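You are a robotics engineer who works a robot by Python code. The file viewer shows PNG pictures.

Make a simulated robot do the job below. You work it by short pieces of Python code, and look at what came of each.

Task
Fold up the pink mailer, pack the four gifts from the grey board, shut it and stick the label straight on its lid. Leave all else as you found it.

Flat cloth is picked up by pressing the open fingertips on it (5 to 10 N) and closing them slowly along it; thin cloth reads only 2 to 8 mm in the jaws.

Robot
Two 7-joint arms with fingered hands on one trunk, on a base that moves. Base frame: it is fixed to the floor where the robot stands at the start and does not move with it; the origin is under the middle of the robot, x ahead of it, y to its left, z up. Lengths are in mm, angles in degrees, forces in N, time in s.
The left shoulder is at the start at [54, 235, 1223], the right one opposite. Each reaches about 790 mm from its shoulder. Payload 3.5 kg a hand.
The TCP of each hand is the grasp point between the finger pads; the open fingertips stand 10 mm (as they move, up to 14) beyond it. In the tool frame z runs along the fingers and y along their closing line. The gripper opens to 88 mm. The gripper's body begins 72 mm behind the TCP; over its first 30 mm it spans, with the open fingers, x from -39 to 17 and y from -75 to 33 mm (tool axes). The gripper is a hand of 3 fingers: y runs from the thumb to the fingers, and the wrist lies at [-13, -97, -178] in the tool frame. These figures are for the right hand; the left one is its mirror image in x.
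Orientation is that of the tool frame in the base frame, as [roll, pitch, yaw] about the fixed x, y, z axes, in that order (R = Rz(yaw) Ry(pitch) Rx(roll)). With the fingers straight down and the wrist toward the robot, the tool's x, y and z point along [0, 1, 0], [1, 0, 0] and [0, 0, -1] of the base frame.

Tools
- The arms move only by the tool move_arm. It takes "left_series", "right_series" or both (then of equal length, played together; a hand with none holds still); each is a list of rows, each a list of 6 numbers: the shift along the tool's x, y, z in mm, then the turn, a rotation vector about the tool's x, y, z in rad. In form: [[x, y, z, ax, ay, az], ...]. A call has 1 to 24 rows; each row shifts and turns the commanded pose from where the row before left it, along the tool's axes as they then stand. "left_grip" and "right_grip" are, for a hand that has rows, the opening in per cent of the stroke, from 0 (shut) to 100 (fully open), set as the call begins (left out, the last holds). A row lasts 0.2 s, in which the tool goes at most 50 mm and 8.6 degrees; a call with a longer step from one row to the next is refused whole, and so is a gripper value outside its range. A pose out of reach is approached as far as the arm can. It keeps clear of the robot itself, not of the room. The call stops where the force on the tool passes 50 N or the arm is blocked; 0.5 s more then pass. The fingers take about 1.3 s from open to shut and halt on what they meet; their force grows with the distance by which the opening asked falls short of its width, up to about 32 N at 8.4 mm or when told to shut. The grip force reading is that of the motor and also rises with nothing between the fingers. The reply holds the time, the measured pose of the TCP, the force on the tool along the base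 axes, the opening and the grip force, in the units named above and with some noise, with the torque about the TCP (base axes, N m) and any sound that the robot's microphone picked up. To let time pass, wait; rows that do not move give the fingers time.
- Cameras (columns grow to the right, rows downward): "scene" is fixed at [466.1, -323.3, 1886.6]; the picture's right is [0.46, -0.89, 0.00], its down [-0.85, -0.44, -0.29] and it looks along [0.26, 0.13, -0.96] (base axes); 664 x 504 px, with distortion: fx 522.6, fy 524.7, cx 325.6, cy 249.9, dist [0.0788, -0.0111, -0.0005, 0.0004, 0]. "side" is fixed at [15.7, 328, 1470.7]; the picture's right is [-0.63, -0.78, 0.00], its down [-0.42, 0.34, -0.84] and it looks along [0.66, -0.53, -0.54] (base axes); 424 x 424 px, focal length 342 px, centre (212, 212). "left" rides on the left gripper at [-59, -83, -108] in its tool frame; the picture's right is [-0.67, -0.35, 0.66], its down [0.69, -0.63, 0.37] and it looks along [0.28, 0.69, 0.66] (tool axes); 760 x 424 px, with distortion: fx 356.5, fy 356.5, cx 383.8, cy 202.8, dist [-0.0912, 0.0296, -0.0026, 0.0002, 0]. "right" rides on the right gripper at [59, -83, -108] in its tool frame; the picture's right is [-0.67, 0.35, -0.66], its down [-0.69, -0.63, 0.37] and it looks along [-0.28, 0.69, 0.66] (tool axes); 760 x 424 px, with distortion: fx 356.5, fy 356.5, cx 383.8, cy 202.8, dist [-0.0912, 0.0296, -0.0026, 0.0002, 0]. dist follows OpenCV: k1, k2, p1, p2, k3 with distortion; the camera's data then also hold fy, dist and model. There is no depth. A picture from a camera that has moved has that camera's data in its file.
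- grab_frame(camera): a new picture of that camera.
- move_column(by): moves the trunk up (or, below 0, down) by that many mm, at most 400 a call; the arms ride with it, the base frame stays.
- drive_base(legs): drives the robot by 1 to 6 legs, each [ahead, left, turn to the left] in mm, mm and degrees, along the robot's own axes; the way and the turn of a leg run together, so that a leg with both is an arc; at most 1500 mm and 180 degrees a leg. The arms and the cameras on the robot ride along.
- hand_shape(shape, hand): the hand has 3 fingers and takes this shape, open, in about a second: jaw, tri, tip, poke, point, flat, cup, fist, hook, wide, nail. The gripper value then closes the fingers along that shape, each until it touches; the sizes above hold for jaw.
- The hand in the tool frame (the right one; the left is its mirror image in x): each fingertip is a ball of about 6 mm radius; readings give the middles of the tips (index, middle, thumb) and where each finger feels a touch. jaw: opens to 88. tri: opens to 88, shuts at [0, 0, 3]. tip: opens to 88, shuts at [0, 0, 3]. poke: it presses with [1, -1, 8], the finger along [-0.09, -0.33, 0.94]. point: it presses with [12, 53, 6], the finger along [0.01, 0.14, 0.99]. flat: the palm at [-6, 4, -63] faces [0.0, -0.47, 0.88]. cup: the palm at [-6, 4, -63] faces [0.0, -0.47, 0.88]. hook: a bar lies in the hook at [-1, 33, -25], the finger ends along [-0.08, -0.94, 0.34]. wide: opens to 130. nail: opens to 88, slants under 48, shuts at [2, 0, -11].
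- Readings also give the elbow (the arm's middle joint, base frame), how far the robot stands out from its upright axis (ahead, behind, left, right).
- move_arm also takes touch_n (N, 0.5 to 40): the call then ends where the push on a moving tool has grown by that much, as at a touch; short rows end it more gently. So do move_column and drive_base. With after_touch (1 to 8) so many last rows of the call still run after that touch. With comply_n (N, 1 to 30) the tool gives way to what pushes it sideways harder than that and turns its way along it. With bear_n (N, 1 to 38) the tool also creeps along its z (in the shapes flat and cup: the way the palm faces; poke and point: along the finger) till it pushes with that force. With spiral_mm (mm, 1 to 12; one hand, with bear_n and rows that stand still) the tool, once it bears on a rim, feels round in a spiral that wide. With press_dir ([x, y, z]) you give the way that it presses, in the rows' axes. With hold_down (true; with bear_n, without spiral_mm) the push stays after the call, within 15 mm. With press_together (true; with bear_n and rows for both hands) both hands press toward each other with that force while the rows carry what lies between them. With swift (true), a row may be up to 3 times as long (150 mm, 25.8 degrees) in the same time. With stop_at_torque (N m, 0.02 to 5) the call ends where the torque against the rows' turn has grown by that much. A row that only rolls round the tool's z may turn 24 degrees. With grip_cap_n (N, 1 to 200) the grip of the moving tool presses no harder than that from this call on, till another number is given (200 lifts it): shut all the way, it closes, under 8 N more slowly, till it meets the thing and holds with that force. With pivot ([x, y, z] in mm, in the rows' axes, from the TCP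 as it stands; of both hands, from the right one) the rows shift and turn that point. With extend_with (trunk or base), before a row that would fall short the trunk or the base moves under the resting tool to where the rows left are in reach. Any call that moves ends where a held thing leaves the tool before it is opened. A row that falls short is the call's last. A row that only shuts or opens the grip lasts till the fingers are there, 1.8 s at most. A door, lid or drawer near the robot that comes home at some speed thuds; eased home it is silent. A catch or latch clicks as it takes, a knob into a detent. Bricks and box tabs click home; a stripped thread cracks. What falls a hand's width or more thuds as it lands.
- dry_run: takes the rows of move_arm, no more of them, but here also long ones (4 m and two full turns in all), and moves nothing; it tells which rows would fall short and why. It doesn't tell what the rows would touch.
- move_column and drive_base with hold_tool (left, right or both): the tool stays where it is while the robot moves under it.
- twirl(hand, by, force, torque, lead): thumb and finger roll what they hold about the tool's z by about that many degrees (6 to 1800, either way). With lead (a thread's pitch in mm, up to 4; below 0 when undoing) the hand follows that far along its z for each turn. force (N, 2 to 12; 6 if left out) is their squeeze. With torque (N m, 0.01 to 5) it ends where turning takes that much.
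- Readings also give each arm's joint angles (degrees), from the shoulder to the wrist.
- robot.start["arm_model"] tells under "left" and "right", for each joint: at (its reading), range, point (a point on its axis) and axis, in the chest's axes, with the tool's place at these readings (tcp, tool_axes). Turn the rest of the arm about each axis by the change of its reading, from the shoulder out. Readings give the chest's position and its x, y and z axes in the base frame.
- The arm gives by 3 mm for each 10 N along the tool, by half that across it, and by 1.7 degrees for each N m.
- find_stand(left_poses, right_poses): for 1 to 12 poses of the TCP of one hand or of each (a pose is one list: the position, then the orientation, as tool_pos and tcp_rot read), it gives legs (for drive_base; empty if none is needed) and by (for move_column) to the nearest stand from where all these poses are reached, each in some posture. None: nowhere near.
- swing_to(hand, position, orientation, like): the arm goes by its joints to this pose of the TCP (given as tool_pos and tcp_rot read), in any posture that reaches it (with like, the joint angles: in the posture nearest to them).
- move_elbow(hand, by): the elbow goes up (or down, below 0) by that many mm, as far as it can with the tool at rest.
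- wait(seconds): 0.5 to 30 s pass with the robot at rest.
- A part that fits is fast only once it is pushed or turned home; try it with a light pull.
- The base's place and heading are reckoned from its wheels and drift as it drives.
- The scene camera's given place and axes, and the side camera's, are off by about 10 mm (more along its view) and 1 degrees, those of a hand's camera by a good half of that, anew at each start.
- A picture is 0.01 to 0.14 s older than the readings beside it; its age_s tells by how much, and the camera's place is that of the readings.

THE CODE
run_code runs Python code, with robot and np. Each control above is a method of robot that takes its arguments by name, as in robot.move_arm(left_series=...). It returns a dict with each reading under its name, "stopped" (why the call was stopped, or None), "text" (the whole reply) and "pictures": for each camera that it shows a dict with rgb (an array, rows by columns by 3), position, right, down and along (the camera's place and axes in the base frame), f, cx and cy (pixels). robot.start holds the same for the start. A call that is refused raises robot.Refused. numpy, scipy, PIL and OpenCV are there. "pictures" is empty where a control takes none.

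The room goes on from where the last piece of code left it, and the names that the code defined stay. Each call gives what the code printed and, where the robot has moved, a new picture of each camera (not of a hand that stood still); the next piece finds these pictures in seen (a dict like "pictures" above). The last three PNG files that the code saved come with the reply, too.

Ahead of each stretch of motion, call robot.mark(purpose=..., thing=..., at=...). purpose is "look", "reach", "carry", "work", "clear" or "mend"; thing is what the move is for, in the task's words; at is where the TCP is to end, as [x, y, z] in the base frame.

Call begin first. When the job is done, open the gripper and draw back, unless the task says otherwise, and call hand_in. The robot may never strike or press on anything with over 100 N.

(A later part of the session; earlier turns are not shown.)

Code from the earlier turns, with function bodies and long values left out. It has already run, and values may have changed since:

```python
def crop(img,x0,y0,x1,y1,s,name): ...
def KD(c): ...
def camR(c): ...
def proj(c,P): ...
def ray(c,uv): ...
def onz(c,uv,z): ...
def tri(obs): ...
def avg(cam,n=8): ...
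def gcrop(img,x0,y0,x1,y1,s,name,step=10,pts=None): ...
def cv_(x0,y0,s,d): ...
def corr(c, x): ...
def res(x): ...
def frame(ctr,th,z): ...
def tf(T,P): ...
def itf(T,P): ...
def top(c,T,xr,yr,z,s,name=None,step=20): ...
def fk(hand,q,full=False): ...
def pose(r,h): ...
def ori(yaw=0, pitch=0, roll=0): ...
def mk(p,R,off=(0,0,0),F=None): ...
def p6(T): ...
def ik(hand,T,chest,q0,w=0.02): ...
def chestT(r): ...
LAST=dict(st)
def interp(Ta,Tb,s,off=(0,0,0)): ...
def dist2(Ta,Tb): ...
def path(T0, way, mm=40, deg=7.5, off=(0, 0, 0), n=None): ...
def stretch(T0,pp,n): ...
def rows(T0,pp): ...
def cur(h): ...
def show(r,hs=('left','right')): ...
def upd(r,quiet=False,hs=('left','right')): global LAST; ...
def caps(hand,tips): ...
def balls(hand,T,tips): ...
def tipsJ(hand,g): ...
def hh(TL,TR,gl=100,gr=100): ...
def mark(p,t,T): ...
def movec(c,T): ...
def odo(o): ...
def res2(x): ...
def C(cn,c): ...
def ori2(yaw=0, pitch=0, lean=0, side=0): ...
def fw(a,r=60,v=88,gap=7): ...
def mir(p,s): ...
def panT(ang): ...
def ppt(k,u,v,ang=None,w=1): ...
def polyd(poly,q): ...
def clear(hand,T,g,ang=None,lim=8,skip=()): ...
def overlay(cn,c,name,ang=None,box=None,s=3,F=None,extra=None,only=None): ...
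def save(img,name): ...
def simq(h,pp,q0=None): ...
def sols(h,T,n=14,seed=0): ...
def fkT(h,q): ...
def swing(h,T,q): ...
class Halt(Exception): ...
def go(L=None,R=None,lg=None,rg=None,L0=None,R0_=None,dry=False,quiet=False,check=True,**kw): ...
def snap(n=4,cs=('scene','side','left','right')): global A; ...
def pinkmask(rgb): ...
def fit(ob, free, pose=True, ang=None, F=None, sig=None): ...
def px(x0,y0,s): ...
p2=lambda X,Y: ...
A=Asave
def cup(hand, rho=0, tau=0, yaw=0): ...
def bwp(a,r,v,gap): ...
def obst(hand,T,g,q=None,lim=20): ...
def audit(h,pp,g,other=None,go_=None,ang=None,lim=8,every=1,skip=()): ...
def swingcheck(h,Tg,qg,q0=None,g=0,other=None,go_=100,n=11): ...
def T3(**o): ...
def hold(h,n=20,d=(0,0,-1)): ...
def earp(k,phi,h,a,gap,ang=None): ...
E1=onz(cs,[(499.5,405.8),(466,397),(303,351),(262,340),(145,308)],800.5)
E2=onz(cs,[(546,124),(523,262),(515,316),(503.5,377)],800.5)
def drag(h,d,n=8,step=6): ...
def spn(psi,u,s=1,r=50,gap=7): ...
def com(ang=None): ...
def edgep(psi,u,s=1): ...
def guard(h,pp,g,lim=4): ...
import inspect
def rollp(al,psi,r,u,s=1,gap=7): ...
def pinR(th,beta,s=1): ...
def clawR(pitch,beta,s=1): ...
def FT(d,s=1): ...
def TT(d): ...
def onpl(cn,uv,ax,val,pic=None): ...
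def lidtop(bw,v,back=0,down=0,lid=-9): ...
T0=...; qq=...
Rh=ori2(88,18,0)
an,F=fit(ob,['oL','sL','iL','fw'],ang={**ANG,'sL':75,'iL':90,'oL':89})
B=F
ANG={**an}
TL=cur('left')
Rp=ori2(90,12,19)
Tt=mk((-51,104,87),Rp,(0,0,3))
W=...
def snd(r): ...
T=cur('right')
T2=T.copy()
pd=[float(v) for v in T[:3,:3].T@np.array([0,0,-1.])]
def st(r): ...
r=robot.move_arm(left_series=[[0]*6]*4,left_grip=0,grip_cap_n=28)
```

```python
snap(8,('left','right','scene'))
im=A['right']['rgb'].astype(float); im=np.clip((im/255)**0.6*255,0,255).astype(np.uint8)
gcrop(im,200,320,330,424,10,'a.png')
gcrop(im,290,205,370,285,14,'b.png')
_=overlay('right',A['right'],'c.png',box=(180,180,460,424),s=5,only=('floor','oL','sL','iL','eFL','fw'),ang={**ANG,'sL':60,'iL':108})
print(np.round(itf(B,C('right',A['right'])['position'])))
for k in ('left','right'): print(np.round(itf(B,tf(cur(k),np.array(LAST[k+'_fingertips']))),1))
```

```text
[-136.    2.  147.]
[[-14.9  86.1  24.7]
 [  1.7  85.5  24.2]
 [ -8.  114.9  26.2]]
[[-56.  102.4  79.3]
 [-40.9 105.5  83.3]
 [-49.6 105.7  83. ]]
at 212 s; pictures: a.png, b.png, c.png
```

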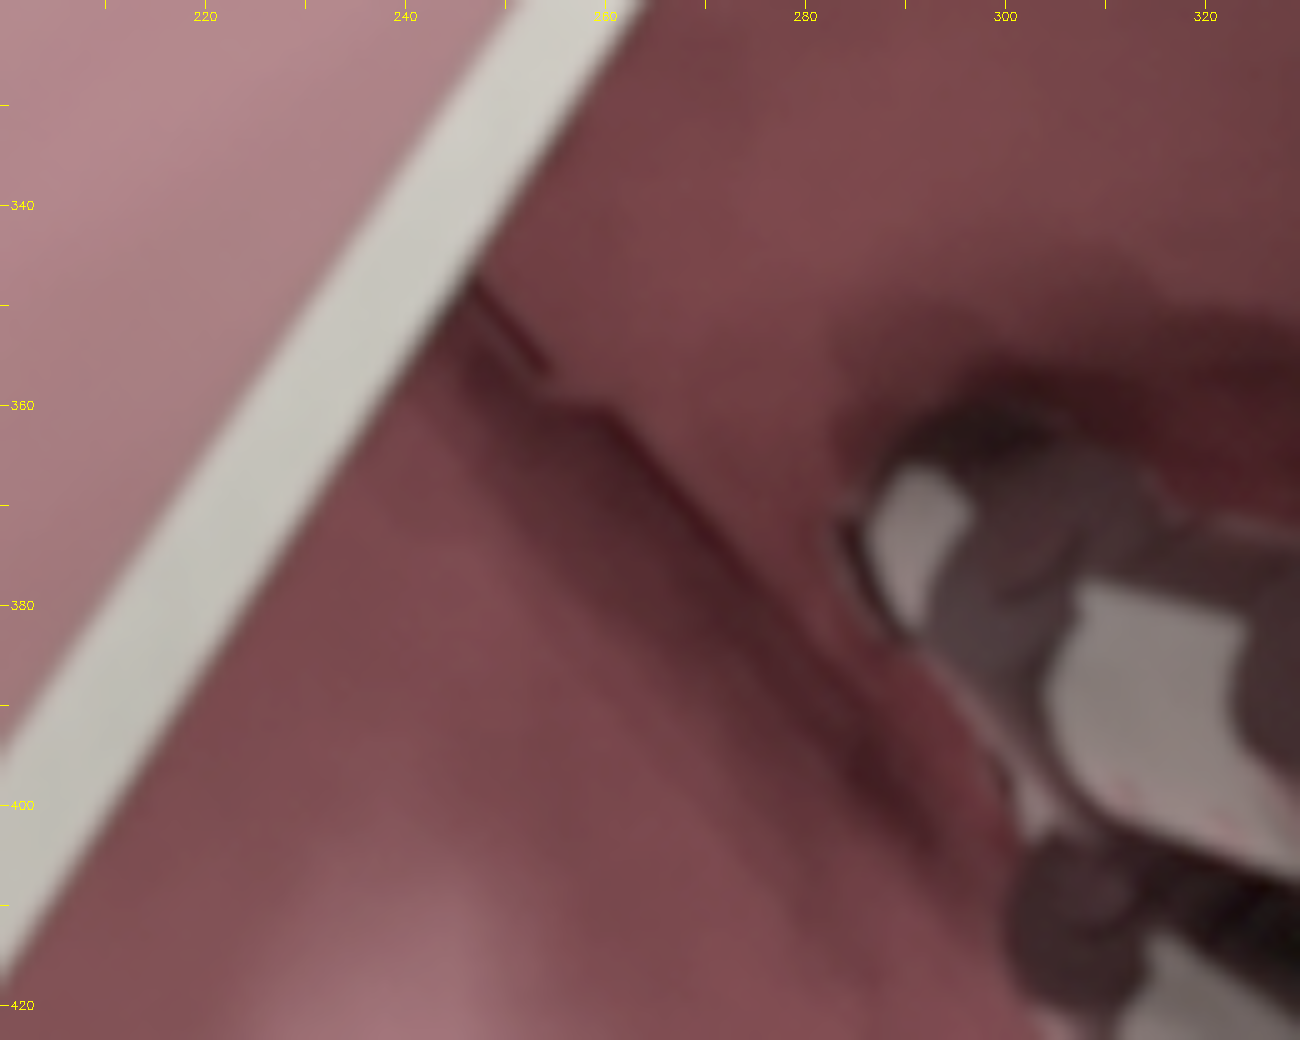

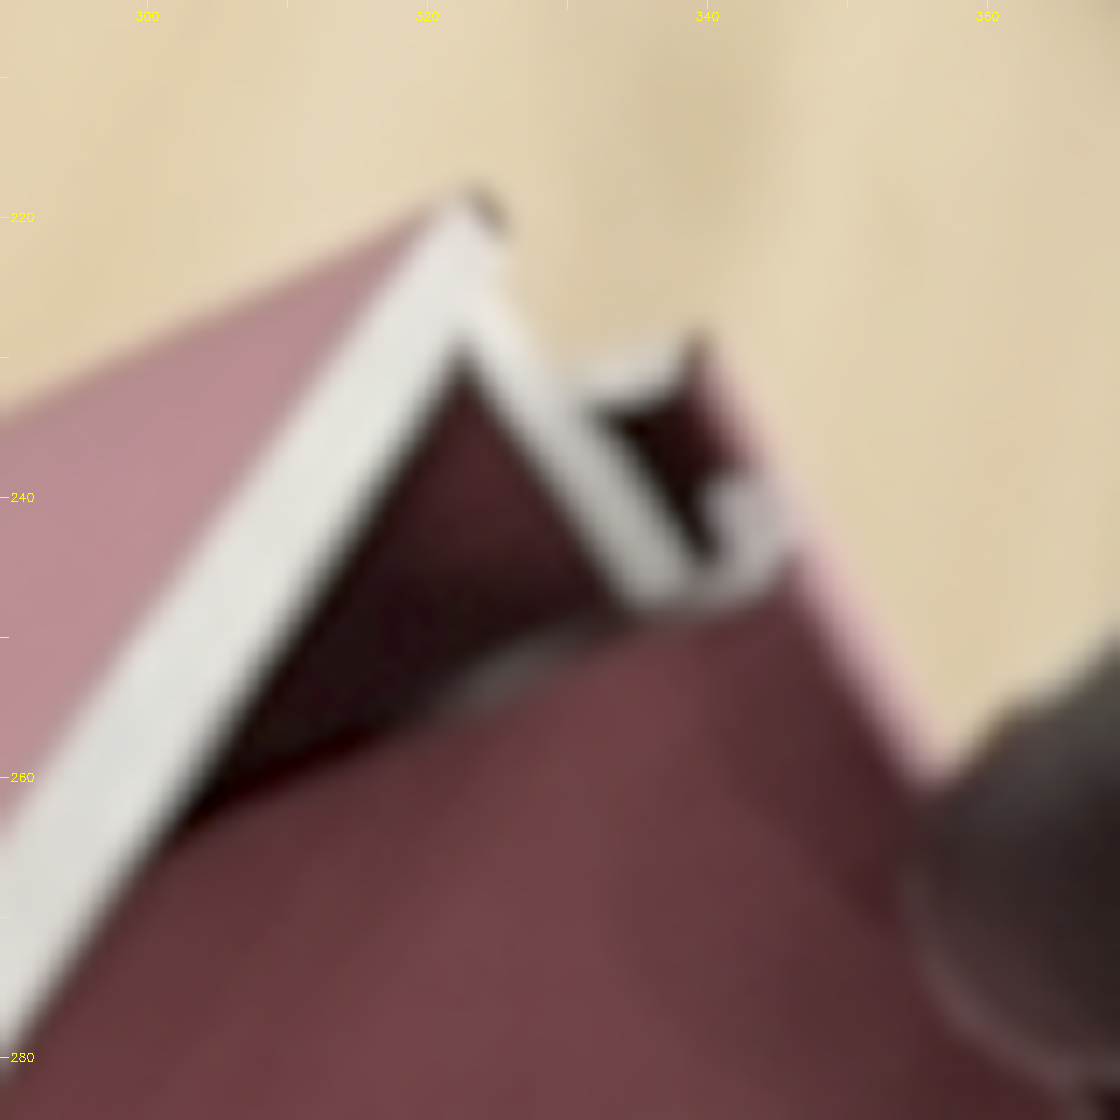

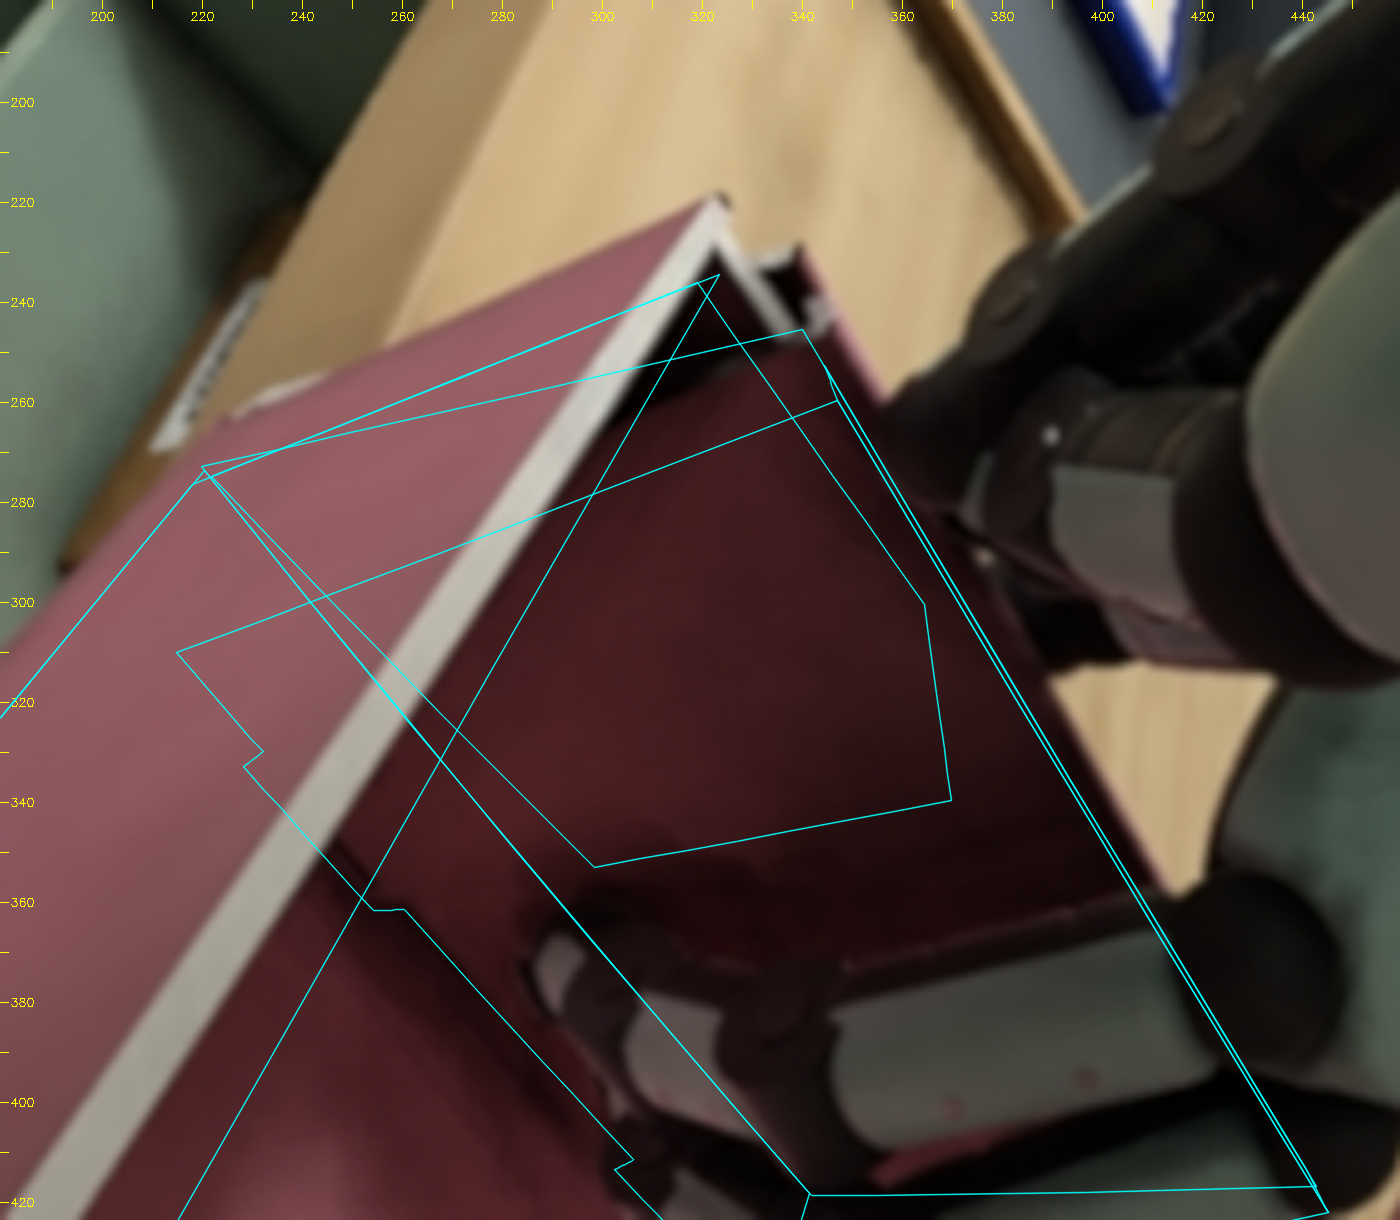

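```python
snap(4,('scene','side'))
overlay('scene',A['scene'],'a.png',box=(300,240,540,460),s=5)
Tc=mk((40,-190,45),cup('right',0,18,0))
for s_ in sols('right',Tc,20): print(s_)
for nm,p in [('E1',E1),('E2',E2)]: print(nm,np.round(itf(B,np.r_[p[:2],800])))
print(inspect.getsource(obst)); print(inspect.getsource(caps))
```

```text
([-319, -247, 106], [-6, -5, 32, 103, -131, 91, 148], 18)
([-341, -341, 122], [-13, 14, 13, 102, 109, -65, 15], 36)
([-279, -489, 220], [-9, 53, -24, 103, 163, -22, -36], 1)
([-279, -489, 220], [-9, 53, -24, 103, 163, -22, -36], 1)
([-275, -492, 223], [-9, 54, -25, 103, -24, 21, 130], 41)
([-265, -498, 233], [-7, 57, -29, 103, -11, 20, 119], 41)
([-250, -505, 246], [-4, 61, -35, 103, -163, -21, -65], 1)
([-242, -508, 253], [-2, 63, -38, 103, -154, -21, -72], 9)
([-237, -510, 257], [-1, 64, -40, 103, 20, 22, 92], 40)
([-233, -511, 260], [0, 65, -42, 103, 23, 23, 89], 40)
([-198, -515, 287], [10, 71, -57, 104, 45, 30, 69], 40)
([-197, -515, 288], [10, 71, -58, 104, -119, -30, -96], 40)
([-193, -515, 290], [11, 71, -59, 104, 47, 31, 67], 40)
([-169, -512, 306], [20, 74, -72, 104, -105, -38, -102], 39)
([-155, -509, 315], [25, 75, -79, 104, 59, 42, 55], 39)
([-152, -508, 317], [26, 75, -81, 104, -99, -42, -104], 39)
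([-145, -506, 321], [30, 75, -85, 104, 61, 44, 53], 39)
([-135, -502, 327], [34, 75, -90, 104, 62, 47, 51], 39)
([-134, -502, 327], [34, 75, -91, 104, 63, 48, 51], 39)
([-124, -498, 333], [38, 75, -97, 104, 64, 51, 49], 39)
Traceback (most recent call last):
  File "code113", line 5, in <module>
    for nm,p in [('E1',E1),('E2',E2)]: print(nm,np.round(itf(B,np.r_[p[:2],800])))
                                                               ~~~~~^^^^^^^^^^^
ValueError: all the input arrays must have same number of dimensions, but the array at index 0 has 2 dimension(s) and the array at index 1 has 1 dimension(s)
at 215 s; pictures: a.png
```

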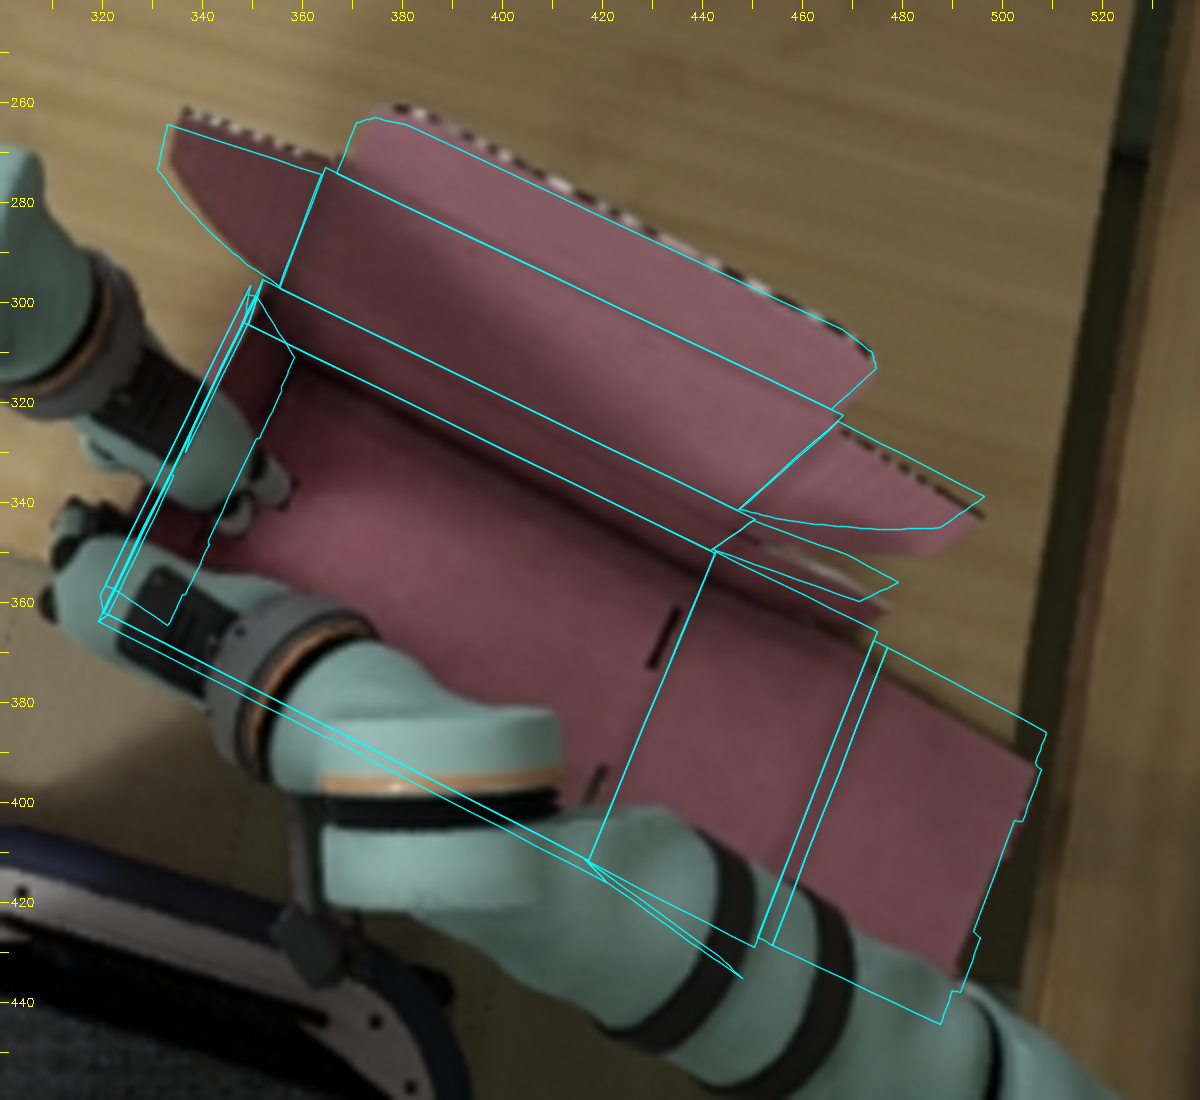

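```python
ps_=px(300,240,5)
ob=[('scene','iR',(60.5,-251),ps_(1036,772)),('scene','oR',(67,-177),ps_(868,668)),('scene','floor',(49,-101.5,2),ps_(678,608)),('scene','floor',(21,-101.5,2),ps_(651,669)),('scene','floor',(-21,-101.5,2),ps_(605,765)),
('scene','wL',(236,157),ps_(186,108)),('scene','wR',(236,-157),ps_(985,516)),('scene','eBR',(117.5,-167),ps_(888,608)),('scene','oL',(67,177),ps_(252,277)),
('right','oL',(-67,177,0),(339.5,228.5)),('left','oL',(-67,107,0),(536.5,218.5))]
an,F=fit(ob,['bw','lid','eBR'],ang={**ANG,'sL':62,'iL':107})
B=F; ANG=an
print(E1,E2)
TL=cur('left')
Tc=mk((30,-215,60),cup('right',0,20,0))
T0=cur('right'); Tu=T0.copy(); Tu[2,3]+=28
W=path(T0,[(Tu,15),mk((-40,30,150),ori2(85,15,12)),mk((-5,-110,160),ori2(60,10,0,-15))])
audit('right',W,100,TL,22,every=2)
qq=simq('right',W)[-1][0]
for ql_ in ([5,68,-50,104,35,27,78],[10,71,-58,104,-119,-30,-96],[-9,53,-24,103,163,-22,-36]):
    swingcheck('right',Tc,ql_,qq,100,TL,22,n=7)
print([q[0] for q in simq('right',path(W[-1],[Tc]),qq)])
```

```text
Traceback (most recent call last):
  File "code114", line 5, in <module>
    an,F=fit(ob,['bw','lid','eBR'],ang={**ANG,'sL':62,'iL':107})
         ~~~^^^^^^^^^^^^^^^^^^^^^^^^^^^^^^^^^^^^^^^^^^^^^^^^^^^^
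  File "code26", line 20, in fit
    s=least_squares(f,np.r_[0,0,0,[ang[k] for k in free]],loss='soft_l1'); a,F=un(s.x)
  File "code26", line 18, in f
    for cn,k,p,uv in ob: r+=list((proj(CC[cn],tf(F@T[k],[p[0],p[1],p[2] if len(p)>2 else 1.5]))[0]-np.array(uv))*(1 if cn in('scene','side') else 0.5))
                                       ~~^^^^
KeyError: 'right'
at 215 s; pictures: none, as the robot has not moved
```

```python
snap(2)
an,F=fit(ob,['bw','lid','eBR'],ang={**ANG,'sL':62,'iL':107})
B=F; ANG=an
print(E1,E2)
TL=cur('left')
Tc=mk((30,-215,60),cup('right',0,20,0))
T0=cur('right'); Tu=T0.copy(); Tu[2,3]+=28
W=path(T0,[(Tu,15),mk((-40,30,150),ori2(85,15,12)),mk((-5,-110,160),ori2(60,10,0,-15))])
audit('right',W,100,TL,22,every=2)
qq=simq('right',W)[-1][0]
for ql_ in ([5,68,-50,104,35,27,78],[10,71,-58,104,-119,-30,-96],[-9,53,-24,103,163,-22,-36]):
    swingcheck('right',Tc,ql_,qq,100,TL,22,n=7)
print([q[0] for q in simq('right',path(W[-1],[Tc]),qq)])
```

```text
shift [-4.3  2.  -2.9] {'bw': np.float64(92.7), 'lid': np.float64(-19.6), 'eBR': np.float64(-14.8)} res [[-0.4, 0.1], [0.0, -1.1], [0.2, -0.1], [-0.3, 0.1], [-0.2, -0.1], [0.0, -0.4], [-0.5, 0.2], [0.4, 0.1], [0.8, 1.6], [3.2, 4.9], [2.4, -0.6]]
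[[ 643.91832807 -634.80913329  800.5       ]
 [ 629.40365484 -570.22494119  800.5       ]
 [ 563.07580507 -238.83318248  800.5       ]
 [ 545.26583592 -152.9627279   800.5       ]
 [ 495.97834107   95.98821009  800.5       ]] [[1280.15164485 -505.91867686  800.5       ]
 [ 943.76898552 -575.80801555  800.5       ]
 [ 826.05066686 -601.16385869  800.5       ]
 [ 699.34899405 -622.86912417  800.5       ]]
0 [-52, 102, 97] [('cover', 'cam', 19.6)] [] (12, 'wrist', 'midP') [33, 23, -57, 122, 45, -72, 12] 0.0 [-90, -308, 164]
2 [-48, 78, 124] [] [] (9, 'wrist', 'midD') [32, 27, -53, 128, 50, -75, 16] 0.0 [-85, -328, 171]
4 [-40, 30, 150] [] [] (41, 'wrist', 'midD') [29, 36, -46, 136, 56, -75, 20] 0.0 [-90, -376, 186]
6 [-26, -26, 154] [] [] (77, 'palm1', 'idxD') [18, 45, -36, 141, 59, -66, 22] 0.0 [-131, -437, 197]
8 [-12, -82, 158] [] [] (125, 'palm2', 'idxD') [7, 54, -24, 142, 63, -55, 22] 0.0 [-176, -488, 222]
9 [-5, -110, 160] [] [] (152, 'palm2', 'idxD') [0, 58, -18, 142, 67, -49, 21] 0.0 [-199, -508, 238]
goal [ -7.  71. -40. 111.  41.  24.  72.] 0.01
   [ -10. -109.  158.] [] [] (150, 'palm2', 'idxD')
   [   2. -112.  139.] [] [] (152, 'palm2', 'idxD')
   [  14. -121.  121.] [('lid', 'midD', 14.6), ('wR', 'midD', 14.6)] [] (164, 'palm2', 'idxD')
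   [  23. -136.  103.] [('lid', 'idxD', 12.2), ('wR', 'midD', -1.6)] [] (184, 'midP', 'idxD')
   [  30. -157.   86.] [('eBR', 'midD', 16.3), ('wR', 'idxD', -5.4)] [] (210, 'midP', 'idxD')
   [  32. -184.   71.] [('eBR', 'midD', 13.9)] [] (237, 'idxP', 'thD')
   [  30. -215.   60.] [] [] (264, 'idxP', 'thD')
goal [   1.   76.  -51.  111. -112.  -30. -105.] 0.01
   [ -10. -109.  158.] [] [] (150, 'palm2', 'idxD')
   [  65. -167.  119.] [('lid', 'idxD', 13.6), ('wR', 'midD', -6.4)] [] (191, 'palm2', 'idxP')
   [ 119. -217.  122.] [('wR', 'midP', -1.2)] [] (239, 'midP', 'midP')
   [ 142. -238.  143.] [] [] (276, 'midP', 'midP')
   [ 129. -227.  152.] [] [] (304, 'midP', 'midD')
   [  87. -209.  124.] [] [] (267, 'palm2', 'thD')
   [  30. -215.   60.] [] [] (264, 'idxP', 'thD')
goal [-18.  56. -18. 110. 163. -18. -38.] 0.0
   [ -10. -109.  158.] [] [] (150, 'palm2', 'idxD')
   [ -27. -110.  140.] [] [] (143, 'palm1', 'idxD')
   [ -33. -114.  131.] [] [] (147, 'palm1', 'idxD')
   [ -26. -124.  124.] [] [] (160, 'palm2', 'idxD')
   [  -9. -143.  113.] [] [] (184, 'midP', 'idxD')
   [  12. -174.   92.] [('wR', 'idxD', 17.7)] [] (221, 'midP', 'idxD')
   [  30. -215.   60.] [] [] (264, 'idxP', 'thD')
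[[-4, 58, -16, 139, 69, -43, 19], [-7, 58, -14, 136, 73, -38, 17], [-10, 58, -14, 134, 77, -33, 14], [-12, 58, -13, 131, 83, -29, 10], [-14, 56, -12, 128, 91, -27, 6], [-16, 54, -11, 125, 99, -26, 1], [-18, 51, -9, 121, 106, -27, -2], [-19, 48, -8, 118, 111, -29, -3], [-20, 45, -6, 115, 116, -30, -3], [-21, 43, -5, 113, 121, -31, -3], [-22, 41, -5, 110, 125, -32, -1]]
at 217 s; pictures: none, as the robot has not moved
```

```python
ANG={**ANG,'bw':84.,'lid':-8.,'eBR':-8.,'eFR':-8.,'fw':82.}
gE=60; dE=13+.866*gE
FRt=(-2,dE/2,3); TRt=(0,-dE/2,2)
Rc=cup('right',0,18,0)
T0=cur('right'); Tu=T0.copy(); Tu[:3,3]+=B[:3,:3]@np.array([-3,-6,22.])
Tpre=mk(earp('eBR',-12,38,78,13),Rc,FRt)
Tm1=mk((-38,20,125),ori2(88,15,10))
Tm2=interp(Tm1,Tpre,.5,(0,0,0)); Tm2[:3,3]=tf(B,[-5,-125,115])
Tm3=interp(Tm1,Tpre,.85,(0,0,0)); Tm3[:3,3]=tf(B,[42,-200,70])
Tin=mk(earp('eBR',-10,38,48,12),Rc,FRt)
W=path(T0,[(Tu,25),Tm1,Tm2,Tm3,Tpre,(Tin,16)],mm=48,deg=8.3)
print(len(W)); audit('right',W,gE,TL,22,every=2)
EA=[mk(earp('eBR',ph,38,48,7),Rc,FRt) for ph in (-4,6,18,32,47,62,77,92,106,119,130)]
AN=[{**ANG,'eBR':ph} for ph in (-4,6,18,32,47,62,77,92,106,119,130)]
audit('right',W+EA,gE,TL,22,[ANG]*len(W)+AN,every=1) if 0 else None
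for T,a in zip(EA,AN): print(np.round(itf(B,T[:3,3])),clear('right',T,gE,a))
go(R=W,dry=True);
```

```text
19
0 [-55, 96, 105] [('cover', 'cam', 19.8)] [] (16, 'palm1', 'midD') [33, 24, -57, 124, 46, -74, 13] 0.0 [-89, -312, 165]
2 [-38, 20, 125] [] [] (32, 'palm1', 'midD') [28, 40, -47, 133, 59, -67, 13] 0.0 [-93, -394, 194]
4 [-29, -21, 122] [] [] (61, 'palm1', 'idxD') [18, 47, -39, 134, 64, -53, 11] 0.0 [-134, -445, 202]
6 [-19, -63, 119] [] [] (100, 'palm1', 'idxD') [8, 54, -32, 132, 72, -39, 7] 0.0 [-172, -486, 221]
8 [-10, -104, 116] [] [] (143, 'palm2', 'idxD') [-1, 60, -26, 129, 89, -27, -3] 0.0 [-205, -514, 244]
10 [4, -140, 106] [] [] (182, 'midP', 'idxD') [-10, 56, -17, 123, 110, -28, -15] 0.0 [-247, -514, 233]
12 [23, -170, 88] [] [] (215, 'midP', 'idxD') [-14, 50, -12, 115, 122, -32, -17] 0.0 [-273, -501, 214]
14 [42, -200, 70] [] [] (251, 'midP', 'idxD') [-16, 46, -9, 108, 131, -34, -15] 0.0 [-287, -491, 203]
16 [68, -181, 38] [] [] (232, 'midP', 'thD') [-11, 41, -14, 101, 131, -26, -10] 0.0 [-275, -467, 179]
18 [59, -152, 39] [('eBR', 'idxD', 6.8)] [] (203, 'midP', 'thD') [-10, 41, -19, 104, 127, -19, -9] 0.0 [-271, -465, 177]
[  49. -155.   40.] [('eBR', 'idxD', -0.0)]
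[  41. -156.   41.] [('eBR', 'idxD', -0.4)]
[  31. -155.   42.] [('eBR', 'idxD', -0.8)]
[  19. -152.   44.] [('eBR', 'idxD', -1.2)]
[   9. -146.   45.] [('eBR', 'idxD', -1.6)]
[  -0. -137.   46.] [('eBR', 'idxD', -1.7)]
[  -7. -126.   46.] [('eBR', 'idxD', -1.8)]
[ -10. -114.   47.] [('eBR', 'idxD', -1.6)]
[ -10. -102.   47.] [('eBR', 'idxD', -1.4)]
[ -8. -91.  46.] [('eBR', 'idxD', -1.1)]
[ -4. -83.  46.] [('eFR', 'wrist', 7.1), ('eBR', 'idxD', -0.7)]
every row is in reach
right fingertips at the last pose, as now bent (base frame): [[672.0, -538.0, 837.0], [675.0, -541.0, 822.0], [675.0, -540.0, 830.0]]
at 220 s; pictures: scene, side
```

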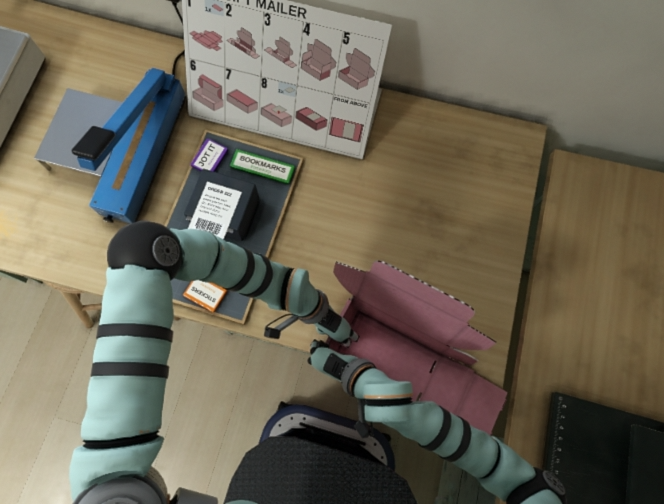

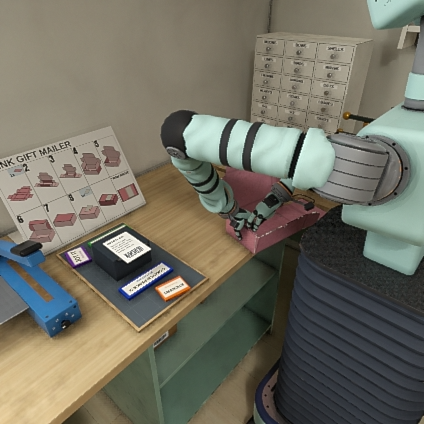

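```python
Tc0=T0.copy(); Tc0[2,3]-=7
W=path(Tc0,[(Tu,30),Tm1,Tm2,Tm3,Tpre],mm=48,deg=8.3)
mark('reach','right back ear of the pink mailer',W[-1])
r=go(R=W,R0_=Tc0,rg=gE)
st(r)
snap(4)
overlay('scene',A['scene'],'a.png',box=(300,240,540,460),s=5)
overlay('right',A['right'],'b.png',s=2)
_=gcrop(A['left']['rgb'],300,0,660,300,4,'c.png')
```

```text
t 223.5 stopped None
right tcpB [  70.6 -181.4   35.7] F [-0.8 -0.6 -0.3] w 53.2 ff 0.1 tipsB [[102.7, -175.6, 39.4], [102.8, -181.1, 26.0], [37.0, -178.1, 34.4]] q [-11.0, 43.0, -16.0, 102.0, 135.0, -24.0, -14.0] elb [334.0, -848.0, 984.0]
  > left_touch: [[-5.5, 13.9, 3.2], [7.0, 14.0, 3.6], [-1.2, -6.1, 2.0]]
  > right joints allow a turn about the tool's z of: [150.0, -90.0]
L w 18.4 ff 28.1 F [0.5, -0.4, -0.4] | R tcp [  70.6 -181.4   35.7] F [-0.8, -0.6, -0.3] w 53.2 ff 0.1 None
SOUND: []
at 223 s; pictures: scene, right, side, a.png, b.png, c.png
```

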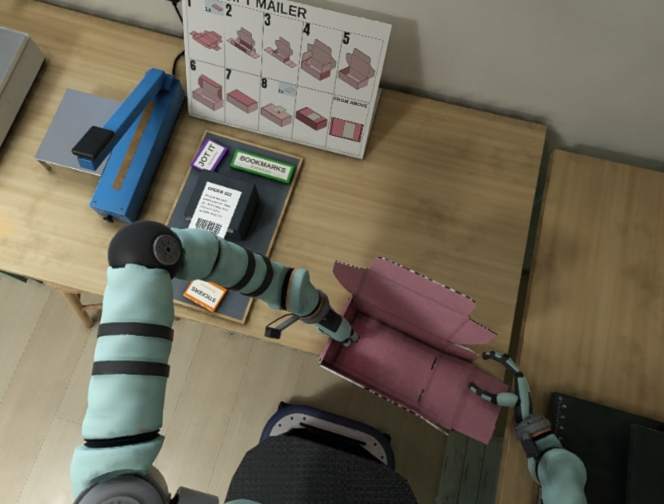

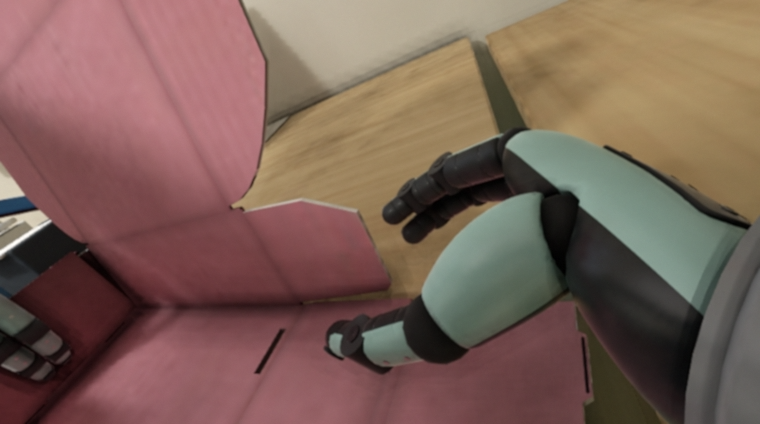

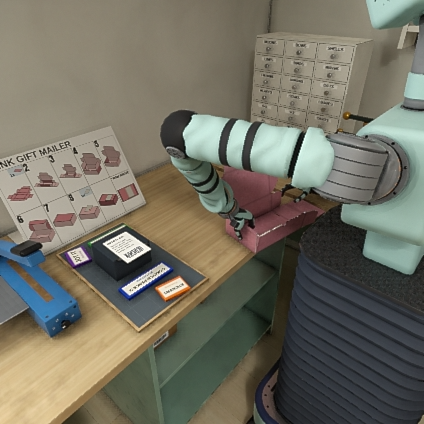

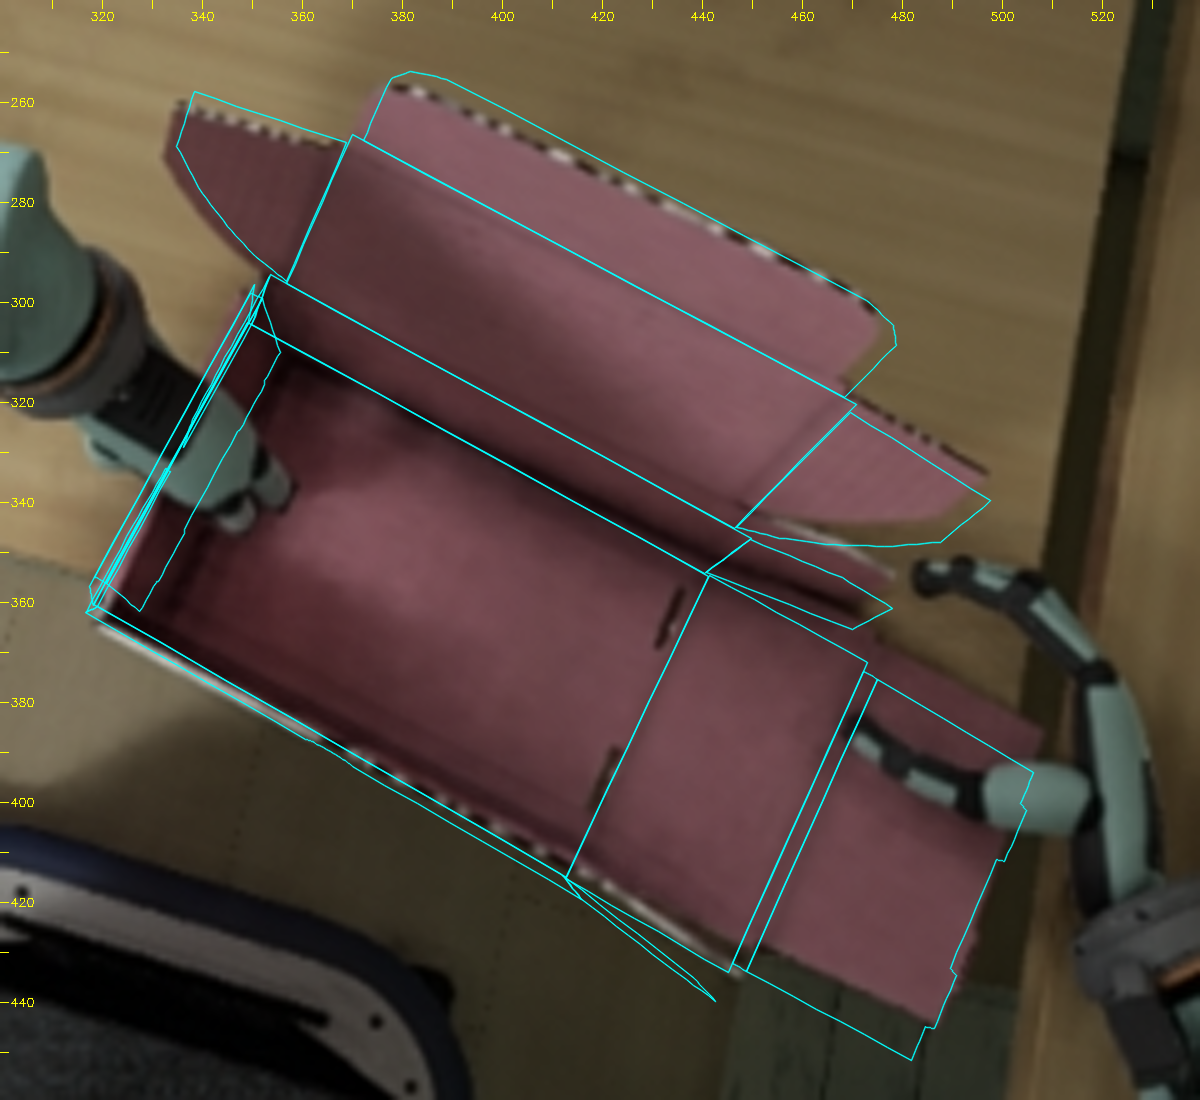

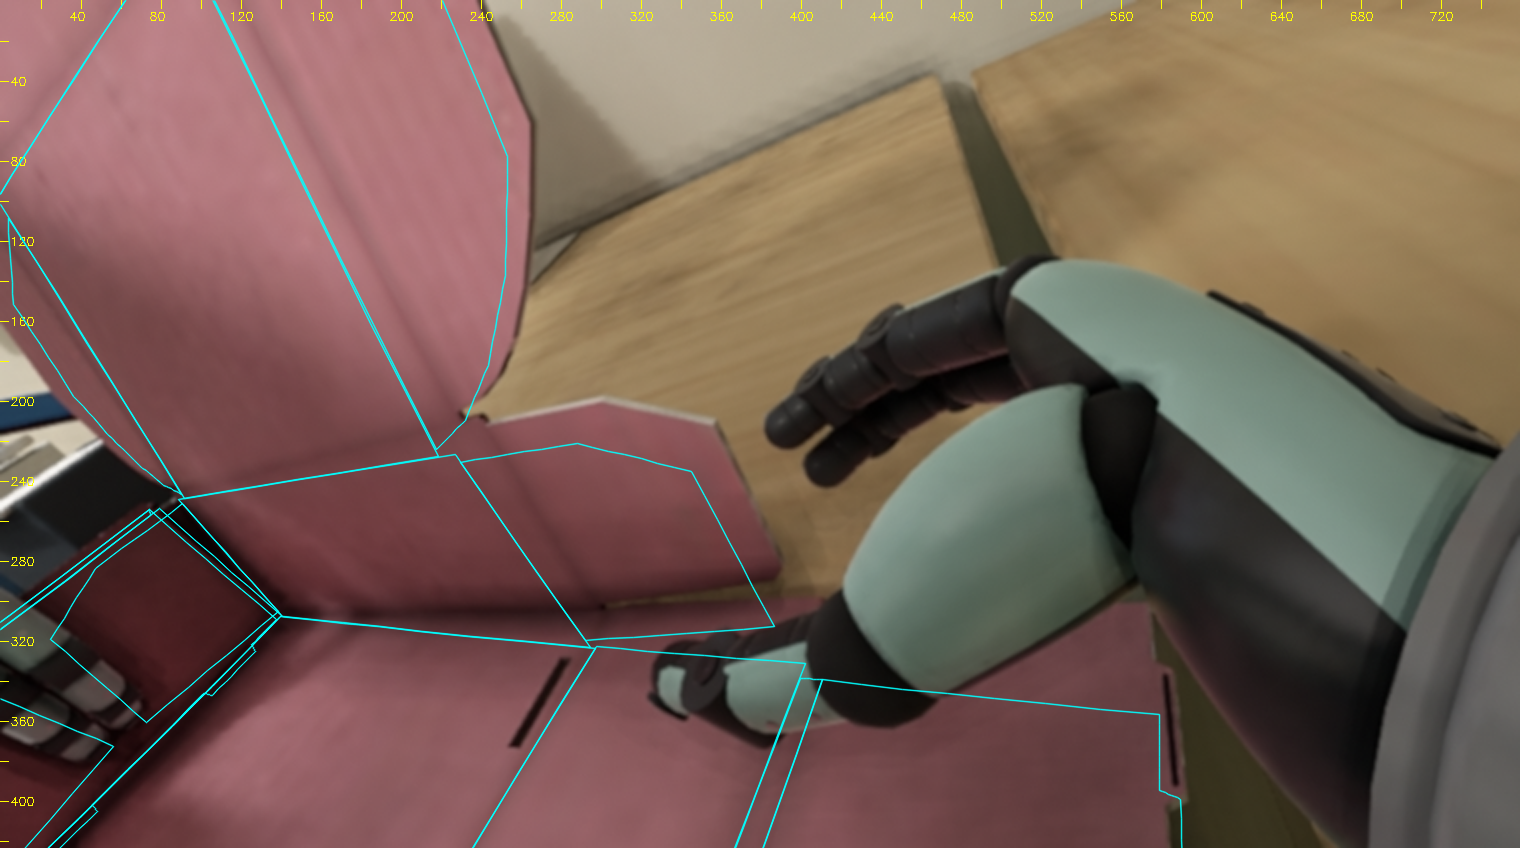

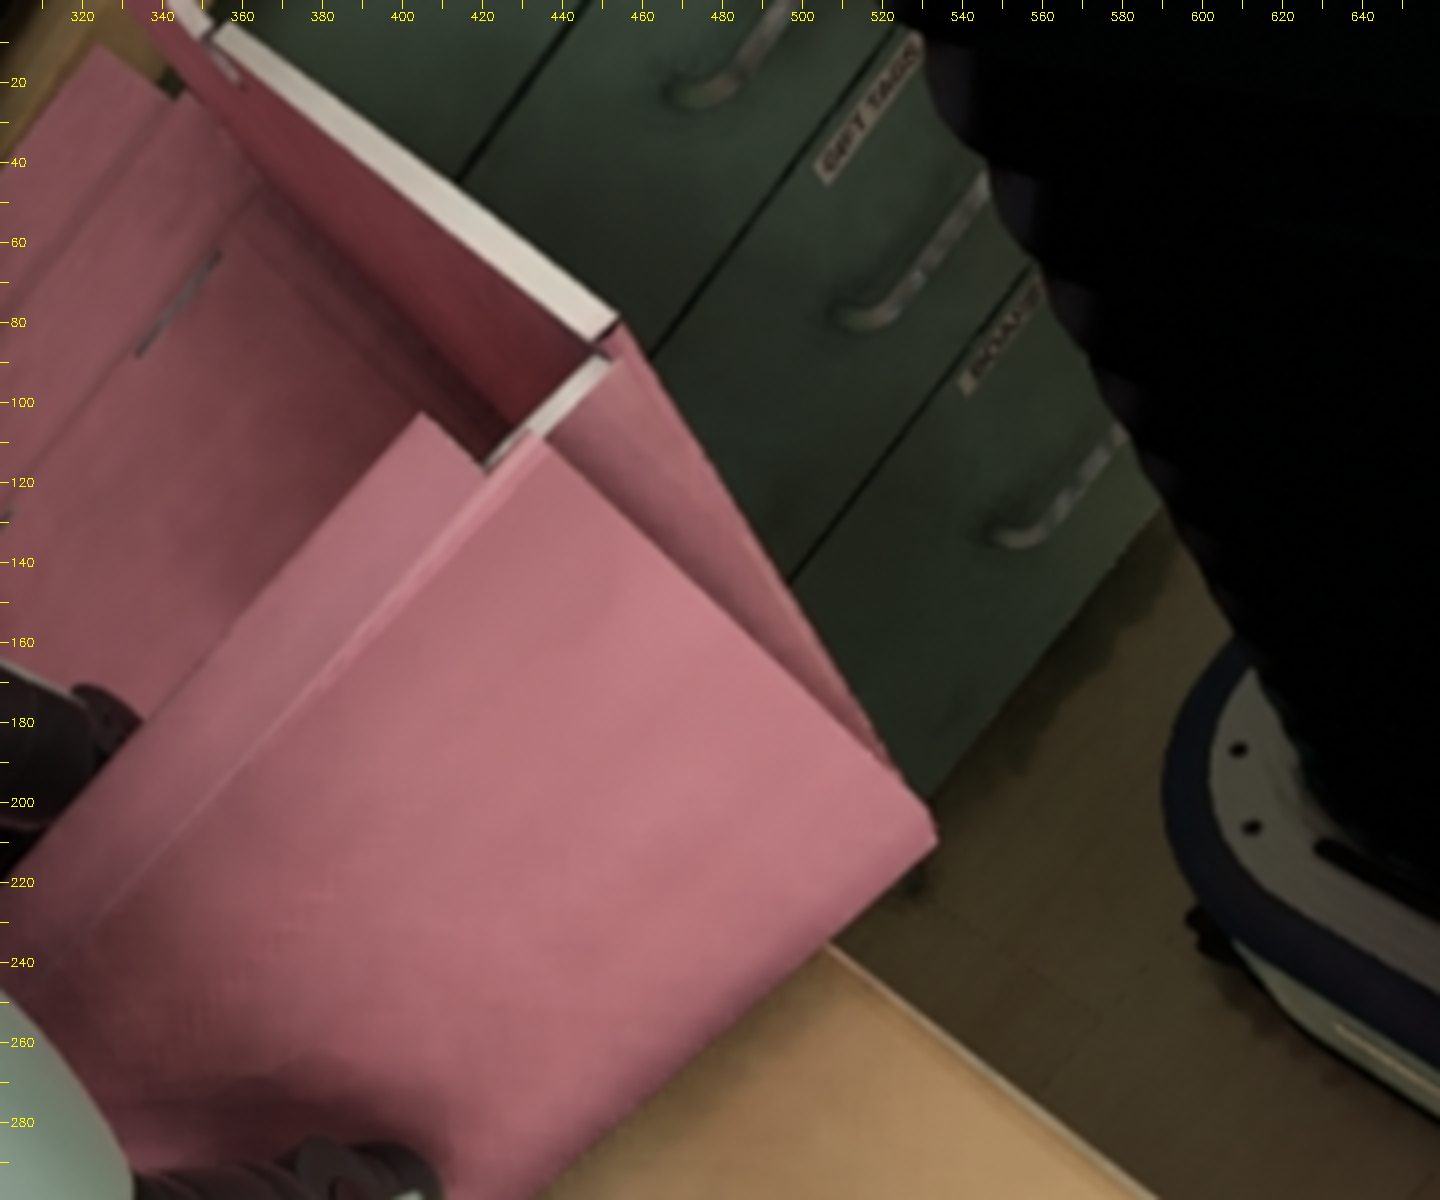

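```python
mark('work','pink mailer (held down)',cur('left'))
r=hold('left',22); st(r)
snap(4)
gcrop(A['right']['rgb'],60,130,420,424,4,'b.png')
_=gcrop(A['scene']['rgb'],300,240,540,460,5,'a.png')
```

```text
t 224.2 stopped None
left tcpB [ -6.3 100.   24. ] F [-0.4  4.5 19.9] w 18.5 ff 28.6 tipsB [[-11.3, 84.2, 20.9], [3.2, 83.8, 22.7], [-8.2, 110.5, 22.8]] q [94.0, 39.0, -127.0, 101.0, -10.0, 13.0, 73.0] elb [547.0, -32.0, 1233.0]
  > left_mean force: [0.59, 2.43, 11.85]
  > left_still pressing with: 22
  > left_touch: [[-6.2, 13.5, 3.0], [8.1, 13.5, 3.5], [-1.9, -7.8, 1.3]]
  > right_mean force: [-0.11, -0.21, 0.13]
  > left joints allow a turn about the tool's z of: [180.0, -160.0]
L w 18.5 ff 28.6 F [-0.2, 4.5, 19.9] | R tcp [  68.6 -182.6   37.7] F [-0.2, -0.1, 0.7] w 53.2 ff 0.0 None
SOUND: []
at 224 s; pictures: scene, side, b.png, a.png
```

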